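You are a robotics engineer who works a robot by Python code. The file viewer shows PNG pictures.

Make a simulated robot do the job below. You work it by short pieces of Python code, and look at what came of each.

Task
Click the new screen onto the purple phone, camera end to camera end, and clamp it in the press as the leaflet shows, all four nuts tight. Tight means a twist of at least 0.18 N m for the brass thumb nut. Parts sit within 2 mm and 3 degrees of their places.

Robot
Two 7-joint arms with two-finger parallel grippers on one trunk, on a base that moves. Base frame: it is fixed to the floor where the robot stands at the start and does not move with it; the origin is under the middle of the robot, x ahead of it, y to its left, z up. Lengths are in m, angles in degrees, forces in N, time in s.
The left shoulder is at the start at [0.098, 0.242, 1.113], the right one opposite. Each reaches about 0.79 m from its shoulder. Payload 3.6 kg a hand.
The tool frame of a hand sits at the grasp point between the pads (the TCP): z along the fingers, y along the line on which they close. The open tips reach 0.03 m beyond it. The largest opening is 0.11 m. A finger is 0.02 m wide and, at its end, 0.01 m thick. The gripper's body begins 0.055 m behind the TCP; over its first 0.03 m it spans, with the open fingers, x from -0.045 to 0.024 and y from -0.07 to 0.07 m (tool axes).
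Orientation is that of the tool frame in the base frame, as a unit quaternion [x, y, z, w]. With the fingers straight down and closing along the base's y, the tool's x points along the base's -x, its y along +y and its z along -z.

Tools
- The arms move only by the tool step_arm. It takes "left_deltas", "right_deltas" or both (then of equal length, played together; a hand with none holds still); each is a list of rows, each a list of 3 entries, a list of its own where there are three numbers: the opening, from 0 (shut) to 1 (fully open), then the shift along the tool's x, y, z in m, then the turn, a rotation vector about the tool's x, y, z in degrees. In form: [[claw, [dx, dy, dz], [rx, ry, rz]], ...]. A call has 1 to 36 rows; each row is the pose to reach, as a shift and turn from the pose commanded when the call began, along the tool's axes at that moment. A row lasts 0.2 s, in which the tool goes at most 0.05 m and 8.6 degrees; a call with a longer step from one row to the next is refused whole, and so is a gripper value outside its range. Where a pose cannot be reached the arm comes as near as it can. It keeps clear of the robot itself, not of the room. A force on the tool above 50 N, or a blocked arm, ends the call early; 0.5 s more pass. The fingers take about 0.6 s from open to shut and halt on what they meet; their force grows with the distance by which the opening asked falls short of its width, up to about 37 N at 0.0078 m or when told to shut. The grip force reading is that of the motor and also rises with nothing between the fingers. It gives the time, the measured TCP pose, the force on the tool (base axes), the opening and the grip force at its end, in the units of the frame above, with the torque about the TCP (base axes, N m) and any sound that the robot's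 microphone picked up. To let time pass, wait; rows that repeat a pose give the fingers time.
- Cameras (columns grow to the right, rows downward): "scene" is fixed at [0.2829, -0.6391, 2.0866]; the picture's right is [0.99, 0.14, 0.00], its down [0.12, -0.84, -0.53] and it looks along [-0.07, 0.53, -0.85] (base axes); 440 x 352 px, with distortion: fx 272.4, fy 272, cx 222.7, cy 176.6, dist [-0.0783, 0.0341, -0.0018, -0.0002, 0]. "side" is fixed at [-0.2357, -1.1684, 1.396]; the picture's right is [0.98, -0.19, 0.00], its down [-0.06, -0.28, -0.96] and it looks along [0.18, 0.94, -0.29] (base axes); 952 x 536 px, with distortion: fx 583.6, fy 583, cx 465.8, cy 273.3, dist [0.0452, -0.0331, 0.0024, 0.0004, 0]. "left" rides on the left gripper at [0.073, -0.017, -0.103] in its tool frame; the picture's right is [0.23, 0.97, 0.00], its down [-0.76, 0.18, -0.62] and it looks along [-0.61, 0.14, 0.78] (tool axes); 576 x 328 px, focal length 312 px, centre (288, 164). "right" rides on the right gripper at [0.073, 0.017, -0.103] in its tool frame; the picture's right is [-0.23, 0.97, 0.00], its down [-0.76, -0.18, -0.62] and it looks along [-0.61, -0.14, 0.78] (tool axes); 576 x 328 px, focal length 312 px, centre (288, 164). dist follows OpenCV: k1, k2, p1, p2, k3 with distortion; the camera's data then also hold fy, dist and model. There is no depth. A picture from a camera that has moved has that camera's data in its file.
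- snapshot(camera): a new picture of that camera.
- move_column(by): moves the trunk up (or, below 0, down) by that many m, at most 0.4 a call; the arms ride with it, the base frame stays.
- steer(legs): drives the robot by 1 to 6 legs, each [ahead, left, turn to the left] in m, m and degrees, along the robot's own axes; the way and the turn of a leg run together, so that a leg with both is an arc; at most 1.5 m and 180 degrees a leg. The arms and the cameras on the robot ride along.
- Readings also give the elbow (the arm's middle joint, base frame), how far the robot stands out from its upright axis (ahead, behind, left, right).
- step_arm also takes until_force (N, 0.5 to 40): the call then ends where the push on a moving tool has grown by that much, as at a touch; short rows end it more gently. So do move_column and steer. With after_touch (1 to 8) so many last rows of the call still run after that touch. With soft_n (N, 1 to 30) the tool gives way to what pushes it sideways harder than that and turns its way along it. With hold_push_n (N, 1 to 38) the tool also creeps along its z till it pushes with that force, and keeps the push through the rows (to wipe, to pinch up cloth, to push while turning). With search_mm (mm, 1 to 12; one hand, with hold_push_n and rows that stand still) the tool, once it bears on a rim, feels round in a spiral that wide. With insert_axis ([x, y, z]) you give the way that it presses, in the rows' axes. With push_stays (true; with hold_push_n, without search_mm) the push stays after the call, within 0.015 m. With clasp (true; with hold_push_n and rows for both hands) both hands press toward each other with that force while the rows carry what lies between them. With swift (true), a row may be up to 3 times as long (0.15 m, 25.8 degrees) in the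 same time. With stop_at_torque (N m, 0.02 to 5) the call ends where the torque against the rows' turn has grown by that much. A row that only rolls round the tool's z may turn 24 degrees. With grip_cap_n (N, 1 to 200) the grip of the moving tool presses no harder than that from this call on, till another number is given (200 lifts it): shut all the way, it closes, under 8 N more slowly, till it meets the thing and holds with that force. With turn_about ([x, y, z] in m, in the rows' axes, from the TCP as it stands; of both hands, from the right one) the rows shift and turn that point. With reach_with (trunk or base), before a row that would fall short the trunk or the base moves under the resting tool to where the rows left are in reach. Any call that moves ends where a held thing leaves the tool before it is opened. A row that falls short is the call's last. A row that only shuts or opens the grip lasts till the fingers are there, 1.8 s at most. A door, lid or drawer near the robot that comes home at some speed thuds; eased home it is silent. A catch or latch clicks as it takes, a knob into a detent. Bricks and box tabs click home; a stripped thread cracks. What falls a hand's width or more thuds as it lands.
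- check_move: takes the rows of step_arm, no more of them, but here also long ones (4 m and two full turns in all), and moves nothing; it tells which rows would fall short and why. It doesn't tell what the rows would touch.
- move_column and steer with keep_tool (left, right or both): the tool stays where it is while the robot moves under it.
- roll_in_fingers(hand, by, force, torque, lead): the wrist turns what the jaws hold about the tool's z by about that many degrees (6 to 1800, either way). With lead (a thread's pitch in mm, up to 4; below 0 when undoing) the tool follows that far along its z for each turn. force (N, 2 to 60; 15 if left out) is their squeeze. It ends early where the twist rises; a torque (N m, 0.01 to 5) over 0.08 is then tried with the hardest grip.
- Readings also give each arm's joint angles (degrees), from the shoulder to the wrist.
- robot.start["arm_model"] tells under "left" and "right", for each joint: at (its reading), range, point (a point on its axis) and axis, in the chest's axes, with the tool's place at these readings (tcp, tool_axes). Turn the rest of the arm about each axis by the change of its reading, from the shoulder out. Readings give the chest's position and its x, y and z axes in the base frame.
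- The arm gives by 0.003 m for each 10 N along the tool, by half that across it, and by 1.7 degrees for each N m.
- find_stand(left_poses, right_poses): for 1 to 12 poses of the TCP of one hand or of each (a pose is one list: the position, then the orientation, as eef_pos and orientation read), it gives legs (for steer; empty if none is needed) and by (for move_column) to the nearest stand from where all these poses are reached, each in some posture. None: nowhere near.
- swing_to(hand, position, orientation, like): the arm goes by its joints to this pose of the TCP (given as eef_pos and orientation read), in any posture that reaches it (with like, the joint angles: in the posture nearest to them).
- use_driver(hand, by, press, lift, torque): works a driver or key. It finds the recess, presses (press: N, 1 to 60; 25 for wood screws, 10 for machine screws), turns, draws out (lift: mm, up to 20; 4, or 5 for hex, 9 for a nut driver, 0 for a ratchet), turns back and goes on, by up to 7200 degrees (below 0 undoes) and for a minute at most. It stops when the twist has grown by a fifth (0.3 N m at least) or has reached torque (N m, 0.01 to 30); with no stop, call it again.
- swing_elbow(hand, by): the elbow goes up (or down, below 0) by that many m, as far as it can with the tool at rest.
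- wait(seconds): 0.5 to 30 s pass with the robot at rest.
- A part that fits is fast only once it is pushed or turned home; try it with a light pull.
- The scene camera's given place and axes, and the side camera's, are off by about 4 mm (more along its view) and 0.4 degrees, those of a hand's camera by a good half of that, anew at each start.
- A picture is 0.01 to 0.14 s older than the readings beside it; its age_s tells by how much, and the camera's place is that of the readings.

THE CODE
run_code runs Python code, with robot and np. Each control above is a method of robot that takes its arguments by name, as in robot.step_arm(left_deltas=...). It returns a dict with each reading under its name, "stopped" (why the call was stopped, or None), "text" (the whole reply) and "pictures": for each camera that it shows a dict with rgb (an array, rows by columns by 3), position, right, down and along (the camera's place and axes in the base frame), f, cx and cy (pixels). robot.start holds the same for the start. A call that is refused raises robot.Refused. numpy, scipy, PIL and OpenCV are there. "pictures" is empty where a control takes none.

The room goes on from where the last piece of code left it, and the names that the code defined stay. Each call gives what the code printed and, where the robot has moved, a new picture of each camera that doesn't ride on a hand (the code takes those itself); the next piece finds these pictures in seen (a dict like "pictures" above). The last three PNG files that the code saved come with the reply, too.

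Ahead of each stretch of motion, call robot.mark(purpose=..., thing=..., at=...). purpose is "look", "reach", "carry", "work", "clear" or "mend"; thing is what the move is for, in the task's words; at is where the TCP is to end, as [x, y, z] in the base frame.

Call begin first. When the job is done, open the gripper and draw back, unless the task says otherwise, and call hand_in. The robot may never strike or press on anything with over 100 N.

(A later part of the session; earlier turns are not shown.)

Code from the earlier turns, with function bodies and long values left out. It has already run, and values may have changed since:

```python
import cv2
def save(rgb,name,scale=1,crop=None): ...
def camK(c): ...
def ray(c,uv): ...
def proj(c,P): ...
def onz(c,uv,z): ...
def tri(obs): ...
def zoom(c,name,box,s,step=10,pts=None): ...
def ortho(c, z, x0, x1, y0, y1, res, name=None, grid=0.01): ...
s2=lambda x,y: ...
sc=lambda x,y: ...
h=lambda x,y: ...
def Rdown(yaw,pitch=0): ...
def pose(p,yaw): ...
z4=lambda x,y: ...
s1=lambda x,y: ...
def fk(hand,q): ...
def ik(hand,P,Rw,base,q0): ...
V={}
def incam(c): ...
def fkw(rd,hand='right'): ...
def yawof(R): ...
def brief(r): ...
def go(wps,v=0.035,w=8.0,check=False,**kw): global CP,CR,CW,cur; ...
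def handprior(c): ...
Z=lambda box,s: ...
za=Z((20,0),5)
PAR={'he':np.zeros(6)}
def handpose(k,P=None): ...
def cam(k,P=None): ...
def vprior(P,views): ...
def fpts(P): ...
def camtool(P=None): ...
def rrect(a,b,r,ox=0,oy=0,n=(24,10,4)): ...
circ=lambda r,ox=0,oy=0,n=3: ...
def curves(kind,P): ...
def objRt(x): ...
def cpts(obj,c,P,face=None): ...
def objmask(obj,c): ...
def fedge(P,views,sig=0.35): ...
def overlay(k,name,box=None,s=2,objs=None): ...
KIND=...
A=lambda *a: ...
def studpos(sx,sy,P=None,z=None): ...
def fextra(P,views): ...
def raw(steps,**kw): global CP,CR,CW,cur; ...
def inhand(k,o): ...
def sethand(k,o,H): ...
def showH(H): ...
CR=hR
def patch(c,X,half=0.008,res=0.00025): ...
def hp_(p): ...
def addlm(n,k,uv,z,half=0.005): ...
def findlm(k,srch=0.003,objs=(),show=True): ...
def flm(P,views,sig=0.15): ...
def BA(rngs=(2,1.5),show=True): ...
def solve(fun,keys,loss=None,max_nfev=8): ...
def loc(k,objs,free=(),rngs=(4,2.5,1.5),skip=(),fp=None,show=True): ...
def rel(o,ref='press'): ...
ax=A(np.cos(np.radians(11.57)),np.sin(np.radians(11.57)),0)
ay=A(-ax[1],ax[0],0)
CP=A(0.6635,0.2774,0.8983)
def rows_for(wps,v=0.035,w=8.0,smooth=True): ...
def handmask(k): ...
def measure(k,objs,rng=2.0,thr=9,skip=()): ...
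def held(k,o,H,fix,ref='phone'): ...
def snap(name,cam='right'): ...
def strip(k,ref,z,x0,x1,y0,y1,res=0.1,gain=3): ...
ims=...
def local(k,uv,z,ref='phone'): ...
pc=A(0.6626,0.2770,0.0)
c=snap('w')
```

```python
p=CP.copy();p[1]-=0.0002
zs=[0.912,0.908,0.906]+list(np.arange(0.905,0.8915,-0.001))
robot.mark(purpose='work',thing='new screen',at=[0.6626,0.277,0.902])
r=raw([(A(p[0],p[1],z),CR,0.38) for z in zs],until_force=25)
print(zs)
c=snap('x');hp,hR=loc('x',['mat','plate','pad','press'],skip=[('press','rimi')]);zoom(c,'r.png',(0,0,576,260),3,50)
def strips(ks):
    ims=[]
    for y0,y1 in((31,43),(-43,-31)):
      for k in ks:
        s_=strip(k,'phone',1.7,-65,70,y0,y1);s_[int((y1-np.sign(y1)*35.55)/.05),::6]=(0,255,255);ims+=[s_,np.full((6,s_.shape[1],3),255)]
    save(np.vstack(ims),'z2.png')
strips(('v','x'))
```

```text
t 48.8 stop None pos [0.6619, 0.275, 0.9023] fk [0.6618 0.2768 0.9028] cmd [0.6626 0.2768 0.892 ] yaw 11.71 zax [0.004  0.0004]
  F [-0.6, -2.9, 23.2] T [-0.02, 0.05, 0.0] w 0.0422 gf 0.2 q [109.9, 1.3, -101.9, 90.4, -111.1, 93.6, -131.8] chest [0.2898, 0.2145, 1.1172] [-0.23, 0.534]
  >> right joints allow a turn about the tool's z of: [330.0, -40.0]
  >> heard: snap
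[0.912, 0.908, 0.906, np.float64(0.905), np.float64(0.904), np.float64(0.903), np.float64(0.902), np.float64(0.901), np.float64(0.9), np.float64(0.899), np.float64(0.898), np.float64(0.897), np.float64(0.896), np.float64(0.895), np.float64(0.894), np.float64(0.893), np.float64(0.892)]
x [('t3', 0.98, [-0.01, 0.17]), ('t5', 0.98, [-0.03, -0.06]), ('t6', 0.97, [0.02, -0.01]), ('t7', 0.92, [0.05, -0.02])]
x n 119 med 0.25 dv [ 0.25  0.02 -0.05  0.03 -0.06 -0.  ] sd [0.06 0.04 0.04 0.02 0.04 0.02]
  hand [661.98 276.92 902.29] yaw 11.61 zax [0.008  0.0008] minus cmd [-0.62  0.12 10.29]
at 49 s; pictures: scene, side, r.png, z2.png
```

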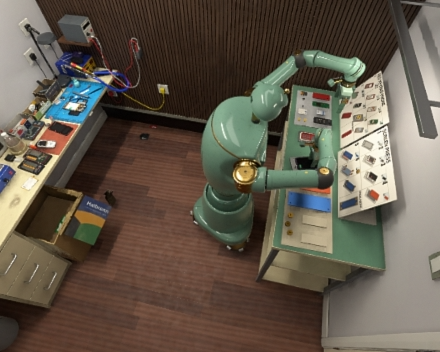

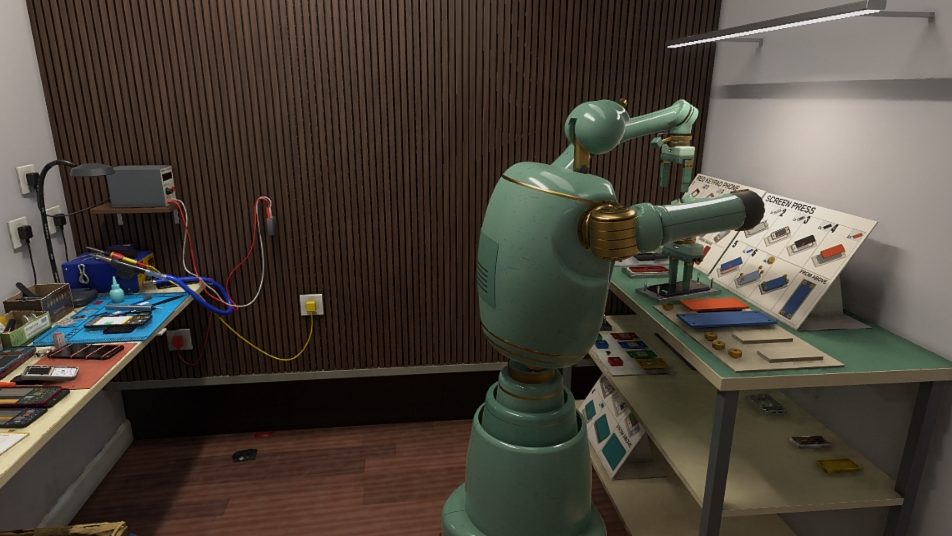

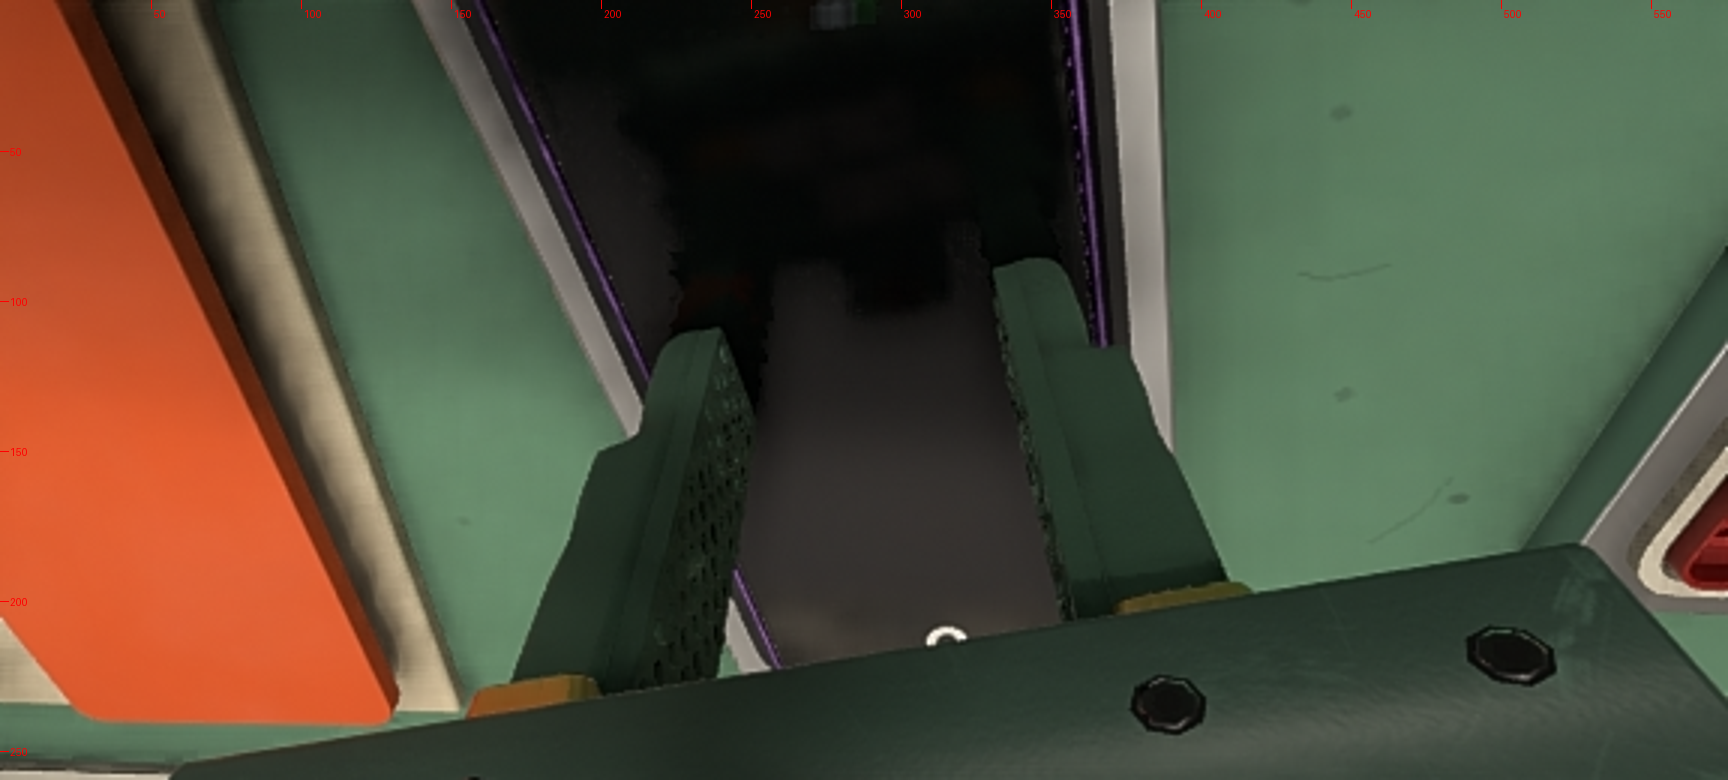

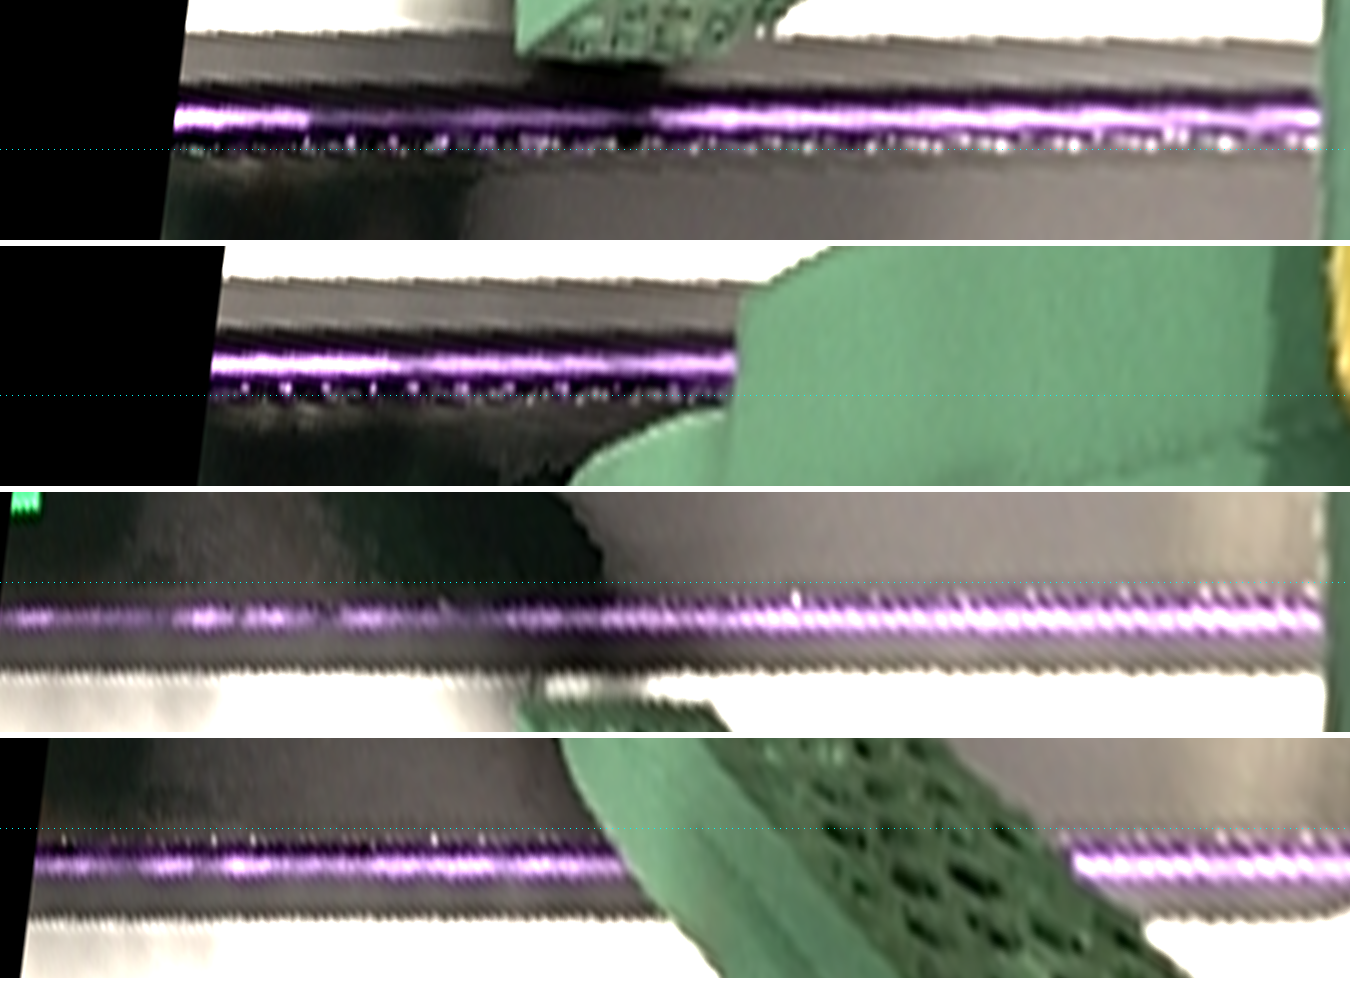

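```python
robot.mark(purpose='clear',thing='new screen',at=[0.65,0.256,0.936])
go([(CP+[0,0,0.022],CR,0.38),([0.650,0.256,0.936],Rdown(9),0.76)],v=0.018)
c=snap('y');hp,hR=loc('y',['mat','plate','pad','press'],skip=[('press','rimi')]);zoom(c,'r.png',(0,0,576,260),3,50)
def fitobj(o,views,sig,skip=(),rngs=(2.5,1.5)):
    x0=PAR['o_'+o].copy()
    for rng in rngs:
        for k in views: measure(k,[o],rng,skip=skip)
        s,sd=solve(lambda P:np.r_[fedge(P,views),(P['o_'+o]-x0)/sig],['o_'+o])
    print(o,len(s.fun),np.round(sd['o_'+o],2))
for vs in(('v','w'),('x','y')):
    fitobj('screen',vs,A(2,2,3,1,1,.05),skip=[('screen','outer')]);rel('screen','phone')
```

```text
t 50.1 stop None pos [0.6494, 0.2553, 0.9359] fk [0.6477 0.2562 0.9366] cmd [0.65  0.256 0.936] yaw 9.29 zax [ 0.0081 -0.0013]
  F [-0.1, 0.5, 0.4] T [0.01, 0.04, 0.03] w 0.0835 gf 0.1 q [114.1, 6.0, -99.5, 97.9, -109.3, 96.2, -128.1] chest [0.291, 0.2156, 1.1159] [-0.23, 0.534]
  >> right joints allow a turn about the tool's z of: [330.0, -40.0]
y [('t3', 0.98, [0.01, 0.09])]
y n 162 med 0.28 dv [ 0.13 -1.11  0.44  0.04  0.01 -0.09] sd [0.1  0.05 0.06 0.03 0.04 0.02]
  hand [648.06 255.2  936.46] yaw 9.21 zax [0.0077 0.0017] minus cmd [-1.94 -0.8   0.46]
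screen 18 [1.47 1.05 1.8  0.85 0.85 0.05]
screen in phone [1.19 0.08 3.47] [0.03 0.48 0.  ]
screen 26 [0.38 0.17 1.26 0.18 0.75 0.05]
screen in phone [0.26 0.78 3.33] [-0.32  0.76  0.  ]
at 50 s; pictures: scene, side, r.png
```

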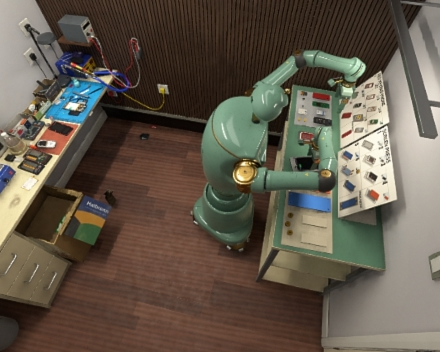

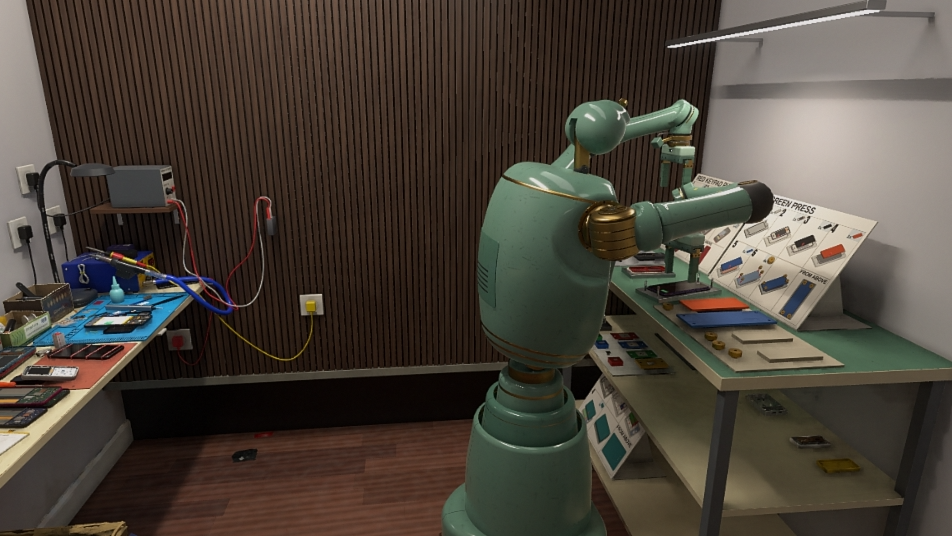

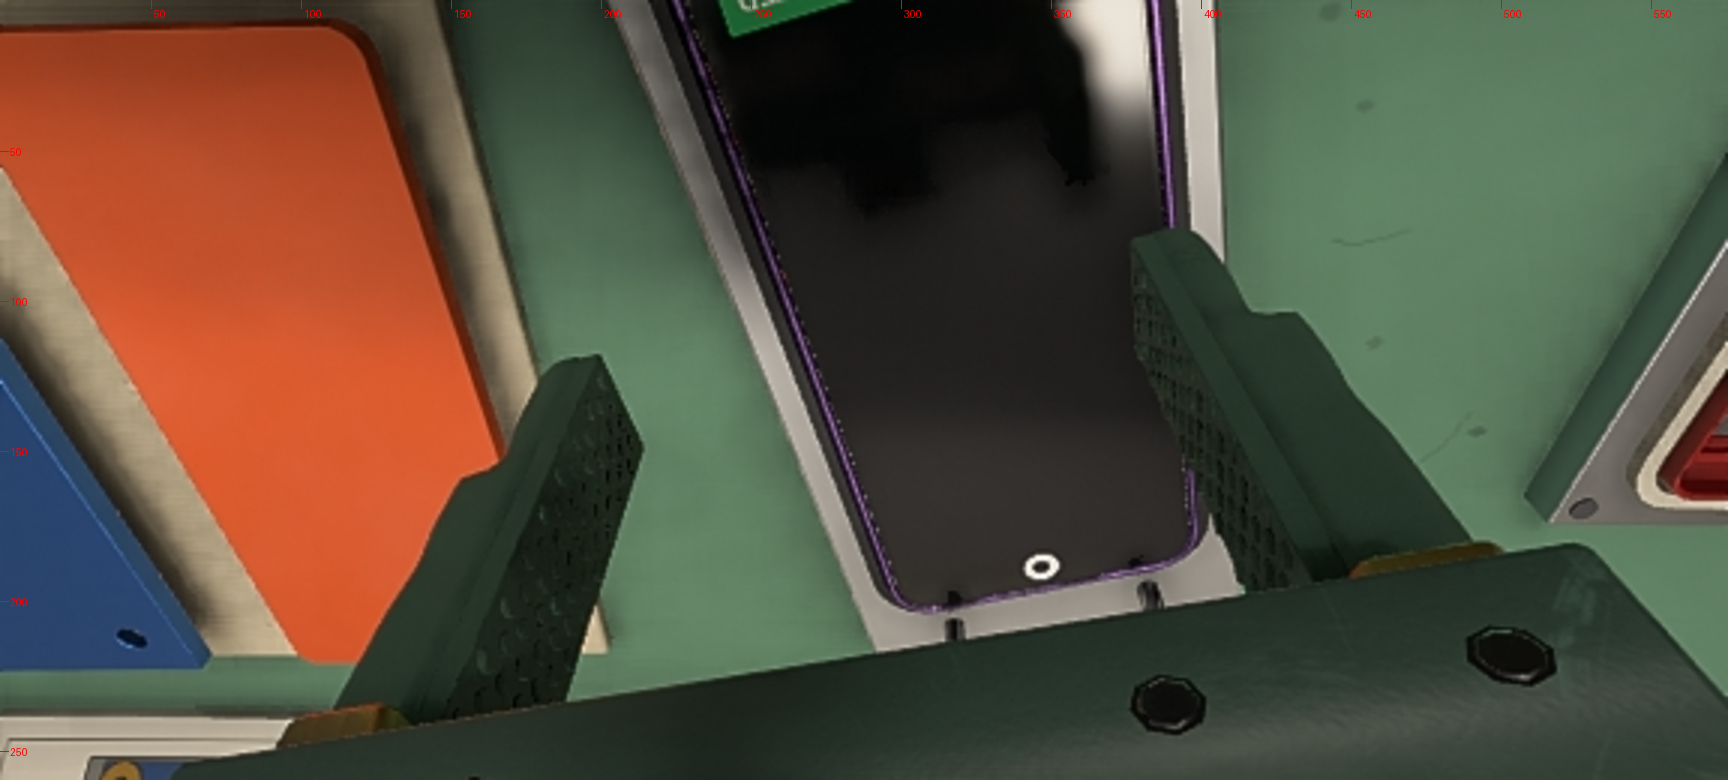

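```python
t3=lambda x,y:(x/3-.5,y/3-.5)
def cen(k,uv,r=9):
    g=np.asarray(V[k]['rgb'],float).mean(2);u,v=int(round(uv[0])),int(round(uv[1]))
    Y,X=np.mgrid[v-r:v+r+1,u-r:u+r+1];w=np.clip(g[Y,X]-150,0,None)*((((X-uv[0])/r)**2+((Y-uv[1])/(r*.68))**2)<1)
    return (w*X).sum()/w.sum(),(w*Y).sum()/w.sum()
for z in(1.7,2.5,3.3):
    print(z,'ring w',local('w',cen('w',t3(943,596)),z),'ring y',local('y',cen('y',t3(1041,566),8),z),'label v',local('v',t3(531,23),z),'label y',local('y',t3(731,38),z))
R,t=objRt(PAR['o_screen0']);print('label o',local('o',(1044/6-.5,49/6-.5),0,'screen0'))
for k,uv in(('a',za(622,134)),('r0',h(725,291))): print('ring',k,local(k,cen(k,uv,7),0,'screen0'))
PAR['o_screen']=np.r_[PAR['o_phone'][:2],PAR['o_phone'][2]+1.8,PAR['o_phone'][3],0,0]
overlay('y','z.png',(270,160,420,225),10,['screen']);overlay('y','z1.png',(200,0,420,60),7,['screen']);strips(('m','y'))
```

```text
1.7 ring w [73.7282 -0.0443  1.7   ] ring y [72.2323  0.5297  1.7   ] label v [-61.2177 -31.9605   1.7   ] label y [-61.5771 -29.8692   1.7   ]
2.5 ring w [72.9195  0.055   2.5   ] ring y [71.4402  0.5366  2.5   ] label v [-61.3175 -31.6626   2.5   ] label y [-61.7289 -29.7169   2.5   ]
3.3 ring w [72.1108  0.1543  3.3   ] ring y [70.6481  0.5434  3.3   ] label v [-61.4173 -31.3647   3.3   ] label y [-61.8807 -29.5645   3.3   ]
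label o [-62.1808 -30.6946   0.    ]
ring a [71.2843 -0.0032  0.    ]
ring r0 [71.3098 -0.0699  0.    ]
at 50 s; pictures: z.png, z1.png, z2.png
```

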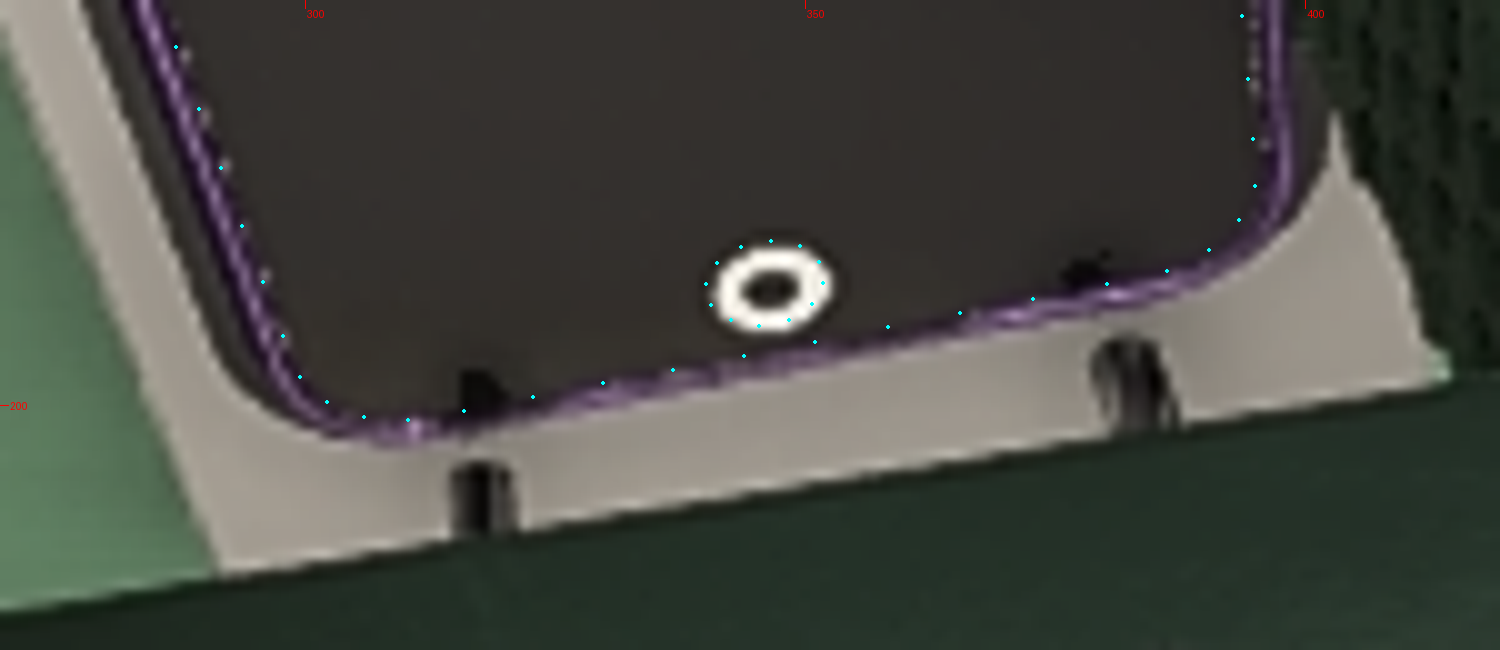

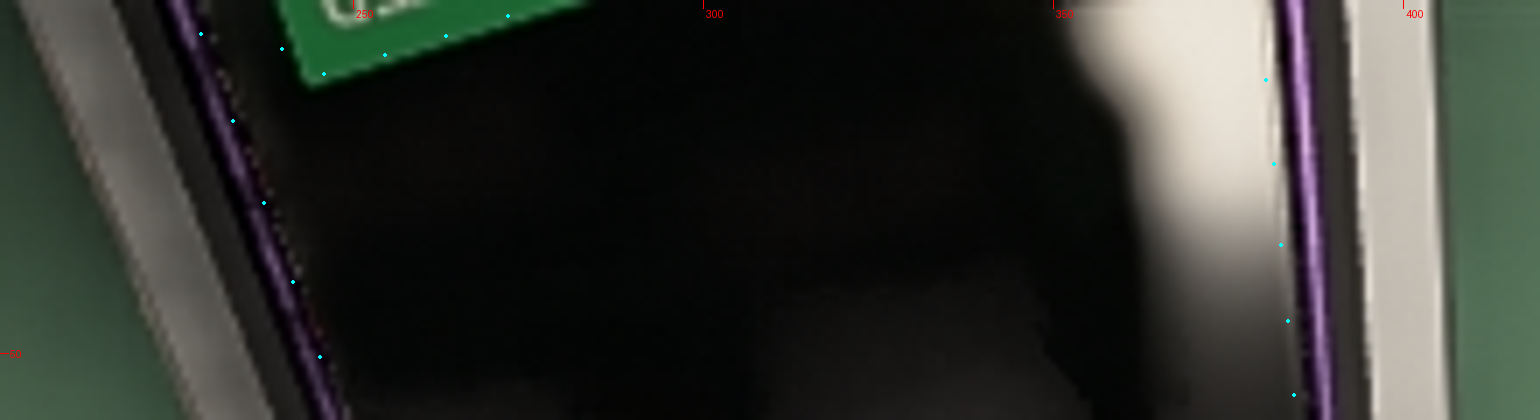

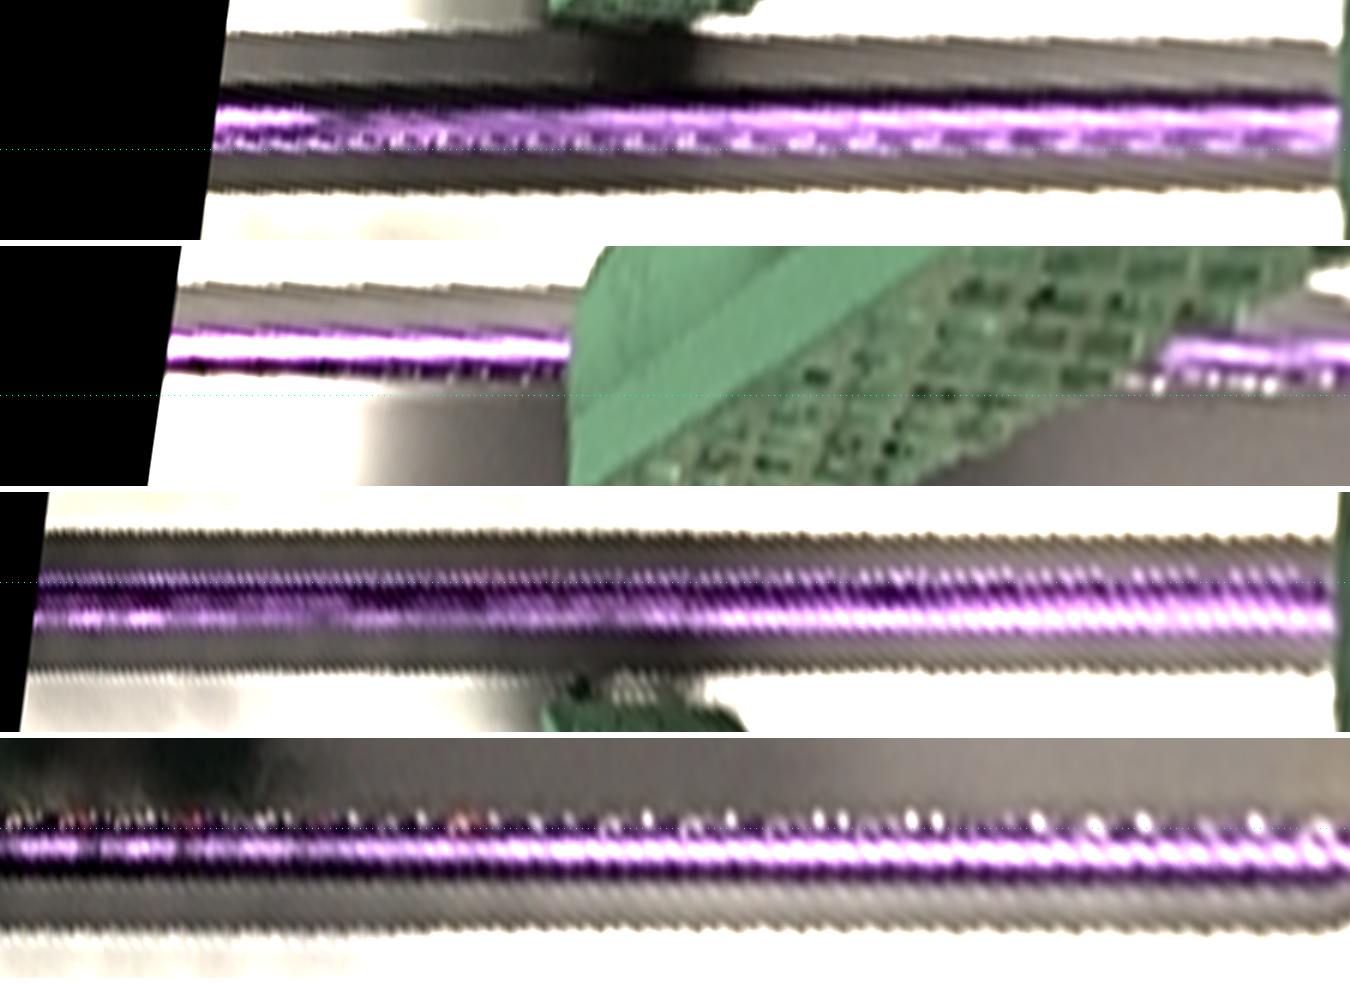

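```python
PAR['o_phone'][:2]+=(ax*0.5+ay*0.65)[:2];PAR['o_screen'][:2]=PAR['o_phone'][:2]
KIND['pad0']='pad';PAR['o_pad0']=PAR['o_pad'].copy()
g=A(0.6790,0.1340,0.8908);Rg=Rdown(-3.1)
robot.mark(purpose='reach',thing='orange pad',at=g.tolist())
go([([0.676,0.150,0.928],Rdown(-2),0.77),(g+[0,0,0.018],Rg,0.77),(g,Rg,0.77)],v=0.028)
c=snap('A');hp,hR=loc('A',['mat','plate','pad','press'],skip=[('press','rimi')]);showH(inhand('A','pad'));overlay('A','r.png',(0,0,576,260),3)
```

```text
t 51.8 stop None pos [0.6784, 0.1341, 0.8904] fk [0.6781 0.1343 0.8912] cmd [0.679  0.134  0.8908] yaw -2.98 zax [ 0.0019 -0.004 ]
  F [0.8, 0.1, -0.1] T [0.02, 0.01, 0.0] w 0.0835 gf 0.0 q [111.0, 25.9, -105.6, 107.6, -113.7, 91.5, -123.7] chest [0.291, 0.2155, 1.1159] [-0.23, 0.534]
  >> right joints allow a turn about the tool's z of: [320.0, -50.0]
A []
A n 99 med 0.45 dv [ 0.9  -0.65  0.6  -0.1   0.03 -0.01] sd [0.14 0.03 0.04 0.02 0.05 0.03]
  hand [678.98 133.8  891.72] yaw -3.02 zax [ 0.0018 -0.0063] minus cmd [-0.02 -0.2   0.92]
in hand [ 0.18 -0.11 21.64] [-0.07  0.12  0.36]
at 52 s; pictures: scene, side, r.png
```

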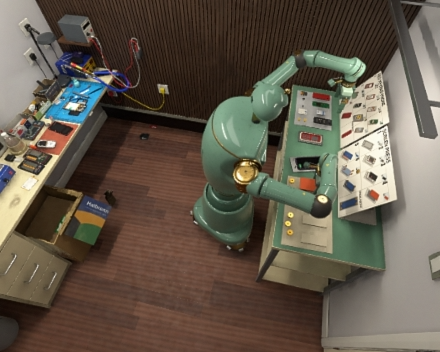

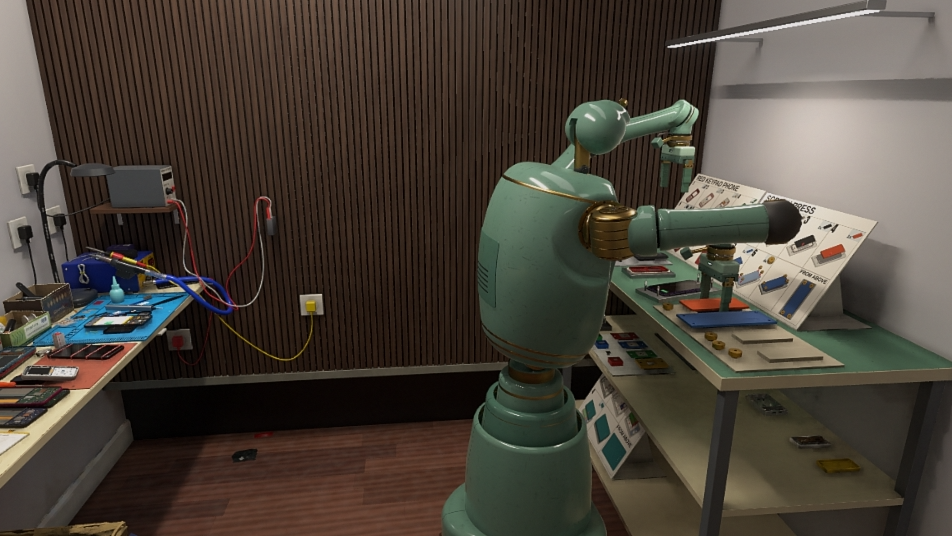

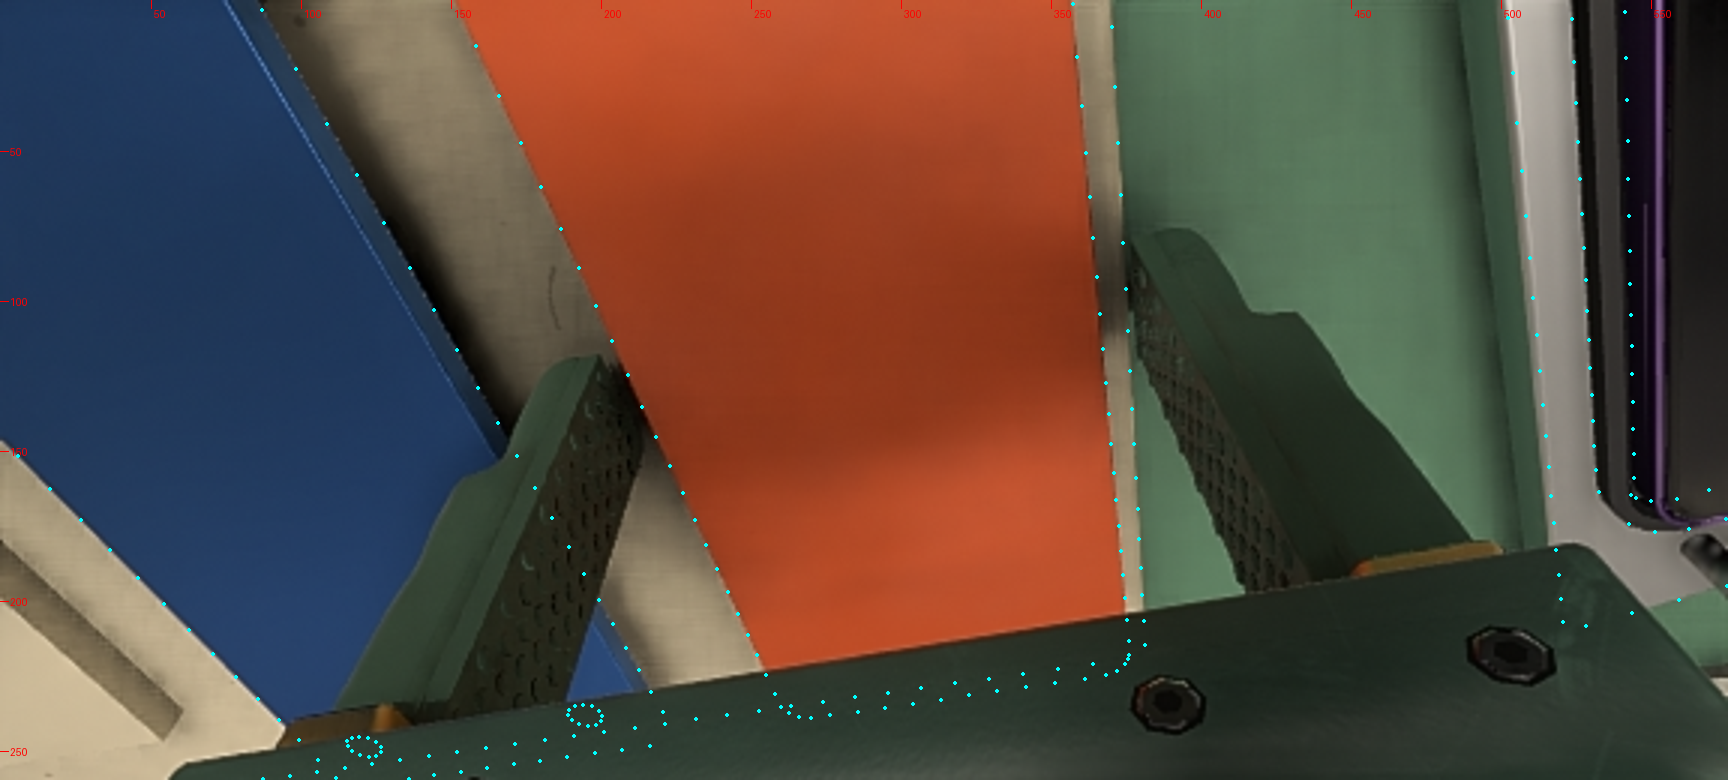

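```python
robot.mark(purpose='reach',thing='orange pad',at=CP.tolist())
raw([(CP.copy(),CR,0.0)],grip_cap_n=20)
c=snap('B');hp,hR=loc('B',['mat','plate','press'],['pad'],skip=[('press','rimi')],fp=A(.1,2,.1,1));H=inhand('B','pad');showH(H)
g=A(0.6630,0.2776,0.9030);Rg=Rdown(11.65)
robot.mark(purpose='carry',thing='orange pad',at=g.tolist())
r=go([(CP+[0,0,0.018],CR,0),([0.675,0.165,0.932],Rdown(0),0),([0.664,0.262,0.932],Rdown(10.5),0),(g+[0,0,0.016],Rg,0),(g,Rg,0)],v=0.018)
if not r['stopped']:
    hp,hR,d,e=held('C','pad',H,['mat','plate','press'],'press')
```

```text
t 52.8 stop None pos [0.6783, 0.1346, 0.8906] fk [0.678  0.1351 0.8916] cmd [0.679  0.134  0.8908] yaw -2.98 zax [0. 0.]
  F [0.4, 0.4, -0.4] T [0.02, 0.04, 0.04] w 0.0711 gf 17.6 q [110.9, 26.0, -105.4, 107.6, -113.5, 91.3, -123.7] chest [0.291, 0.2154, 1.1159] [-0.23, 0.534]
  >> right_mean force: [-0.01, 0.38, -0.05]
  >> right joints allow a turn about the tool's z of: [320.0, -50.0]
B []
B n 91 med 0.26 dv [ 0.13 -0.99  0.41 -0.14 -0.    0.02] sd [0.19 0.06 0.04 0.03 0.05 0.04]
  hand [678.28 133.93 891.67] yaw -3.02 zax [ 0.0012 -0.0015] minus cmd [-0.72 -0.07  0.87]
   o_pad [678.83 133.95 870.4   -3.06] [0.1  0.07 0.11 0.06]
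in hand [-0.51  0.07 21.27] [-0.04  0.07  0.08]
t 55.7 stop None pos [0.662, 0.2797, 0.9019] fk [0.6613 0.279  0.9027] cmd [0.663  0.2776 0.903 ] yaw 11.93 zax [ 0.0024 -0.0038]
  F [-0.7, 0.7, -0.8] T [0.01, -0.03, 0.0] w 0.0711 gf 17.5 q [110.4, 0.9, -102.2, 90.2, -110.3, 93.5, -132.0] chest [0.2909, 0.2156, 1.1162] [-0.23, 0.534]
  >> right joints allow a turn about the tool's z of: [330.0, -40.0]
C [('t3', 0.98, [-0.01, -0.08])]
C n 59 med 0.49 dv [ 0.85 -0.95  0.7   0.06  0.01 -0.33] sd [0.09 0.06 0.08 0.05 0.05 0.03]
  hand [662.26 278.53 902.81] yaw 11.52 zax [ 0.0027 -0.003 ] minus cmd [-0.74  0.93 -0.19]
pad in press [ 0.37  1.16 18.87] [-0.08 -0.05 -0.12]
at 56 s; pictures: scene, side, r.png, z.png
```

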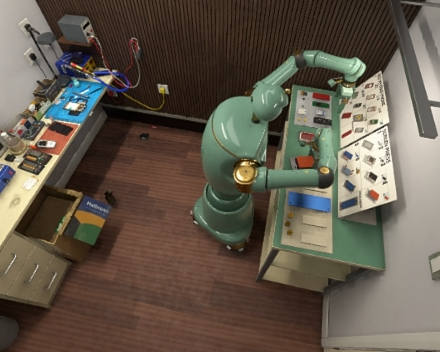

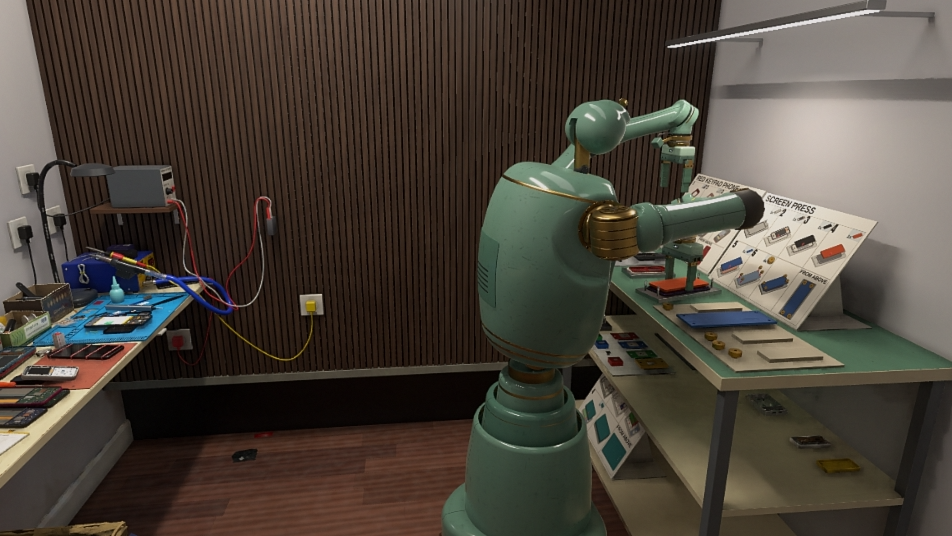

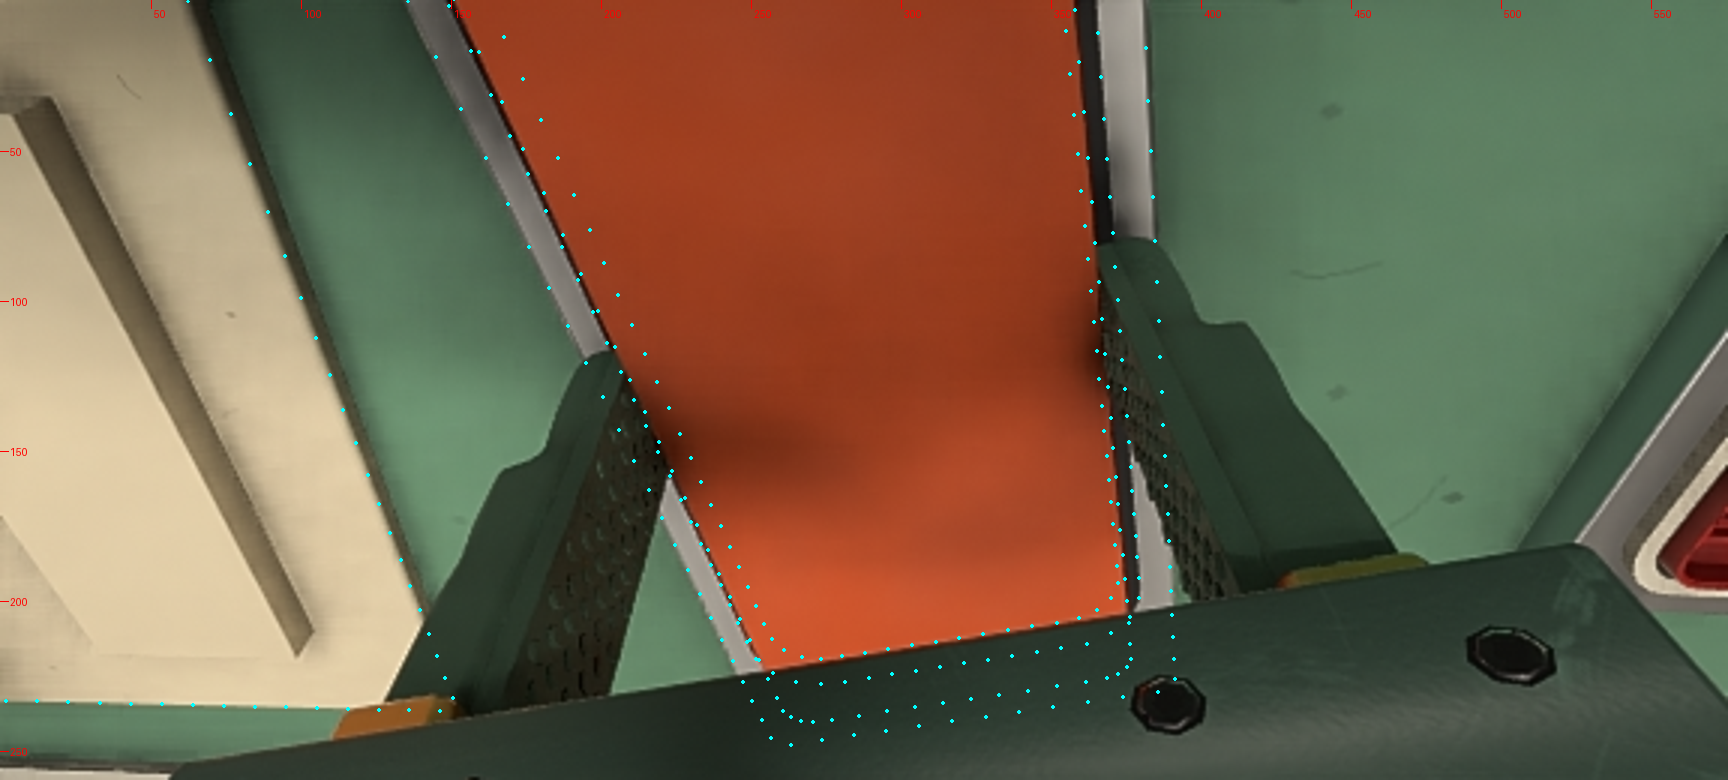

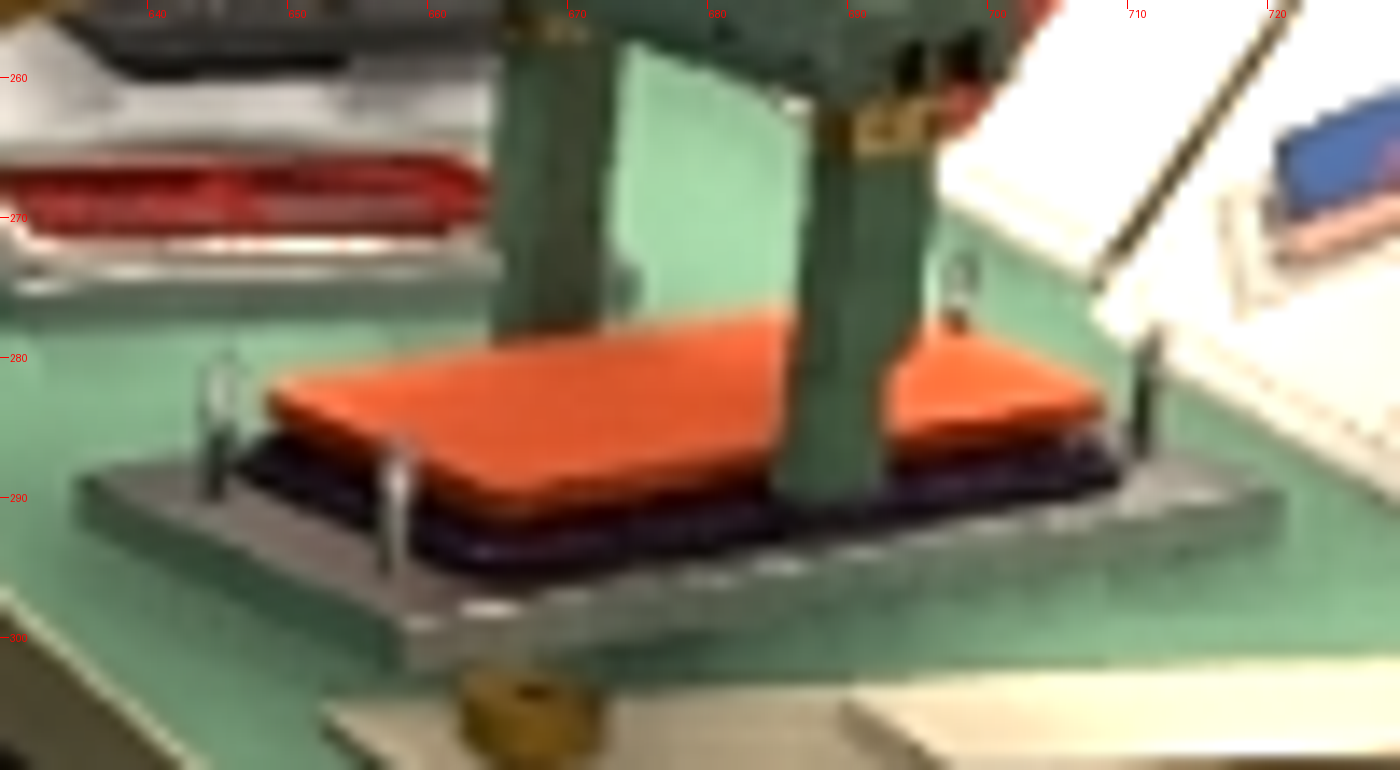

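```python
hp,hR=loc('C',['press']);sethand('C','pad',H);d,e=rel('pad')
g=CP-ay*(d[1]-0.3)*0.75e-3-ax*(d[0]-0.1)*0.75e-3
robot.mark(purpose='carry',thing='orange pad',at=g.tolist())
raw([(g,CR,0)])
hp,hR,d,e=held('D','pad',H,['press'],'press')
if np.hypot(d[0]-0.1,d[1]-0.3)<0.65:
    robot.mark(purpose='clear',thing='orange pad',at=g.tolist())
    raw([(g,CR,0.76)])
    c=snap('E');PAR['o_pad'][2]=876.2;hp,hR=loc('E',['press'],['pad'],fp=A(.1,2,2,1,.1,.1));rel('pad');overlay('E','r.png',(0,0,576,260),3)
    c=snap('S1','side');c['rgb']=np.clip(c['rgb']*1.6,0,255);zoom(c,'z.png',(630,255,730,310),14)
```

```text
C [('t3', 0.98, [-0.01, -0.07])]
C n 34 med 0.67 dv [ 0.95 -0.94  0.76  0.05  0.05 -0.27] sd [0.11 0.08 0.1  0.06 0.07 0.05]
  hand [662.35 278.53 902.87] yaw 11.58 zax [ 0.002  -0.0031] minus cmd [-0.65  0.93 -0.13]
pad in press [ 0.45  1.15 18.93] [-0.02 -0.01 -0.12]
t 56.0 stop None pos [0.6603, 0.2772, 0.9027] fk [0.6616 0.2779 0.9033] cmd [0.6629 0.2769 0.903 ] yaw 11.82 zax [ 0.0044 -0.0036]
  F [0.6, -0.1, -0.7] T [-0.03, 0.01, -0.01] w 0.0711 gf 17.4 q [110.5, 1.1, -102.2, 90.4, -110.3, 93.5, -131.9] chest [0.2909, 0.2155, 1.1162] [-0.23, 0.534]
  >> right joints allow a turn about the tool's z of: [330.0, -40.0]
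D [('t3', 0.96, [-0.0, -0.04])]
D n 34 med 0.81 dv [ 0.2   0.26 -0.07  0.06  0.03  0.02] sd [0.11 0.08 0.1  0.06 0.06 0.04]
  hand [661.77 277.99 902.74] yaw 11.81 zax [ 0.0035 -0.0023] minus cmd [-1.1   1.06 -0.26]
pad in press [-0.19  0.74 18.81] [ 0.21 -0.1  -0.09]
t 56.8 stop None pos [0.6606, 0.2773, 0.9028] fk [0.6613 0.2785 0.9033] cmd [0.6629 0.2769 0.903 ] yaw 11.82 zax [ 0.0026 -0.0058]
  F [0.1, -1.2, 0.2] T [0.02, -0.02, -0.04] w 0.0834 gf 0.0 q [110.5, 1.0, -102.2, 90.3, -110.2, 93.5, -132.0] chest [0.2909, 0.2156, 1.1162] [-0.23, 0.534]
  >> right_mean force: [0.26, 0.22, 0.0]
  >> right joints allow a turn about the tool's z of: [330.0, -40.0]
E [('t3', 0.96, [-0.0, -0.09])]
E n 88 med 0.81 dv [ 0.44 -0.49  0.49  0.05  0.09 -0.05] sd [0.11 0.08 0.09 0.06 0.07 0.04]
  hand [661.99 277.6  903.32] yaw 11.76 zax [ 0.0011 -0.0034] minus cmd [-0.88  0.68  0.32]
   o_pad [662.34 277.3  878.99  11.36  -1.99  -0.09] [0.1  0.06 0.16 0.07 0.21 0.1 ]
pad in press [-0.36 -0.06 16.32] [-0.19 -1.99 -0.09]
at 57 s; pictures: scene, side, r.png, z.png
```

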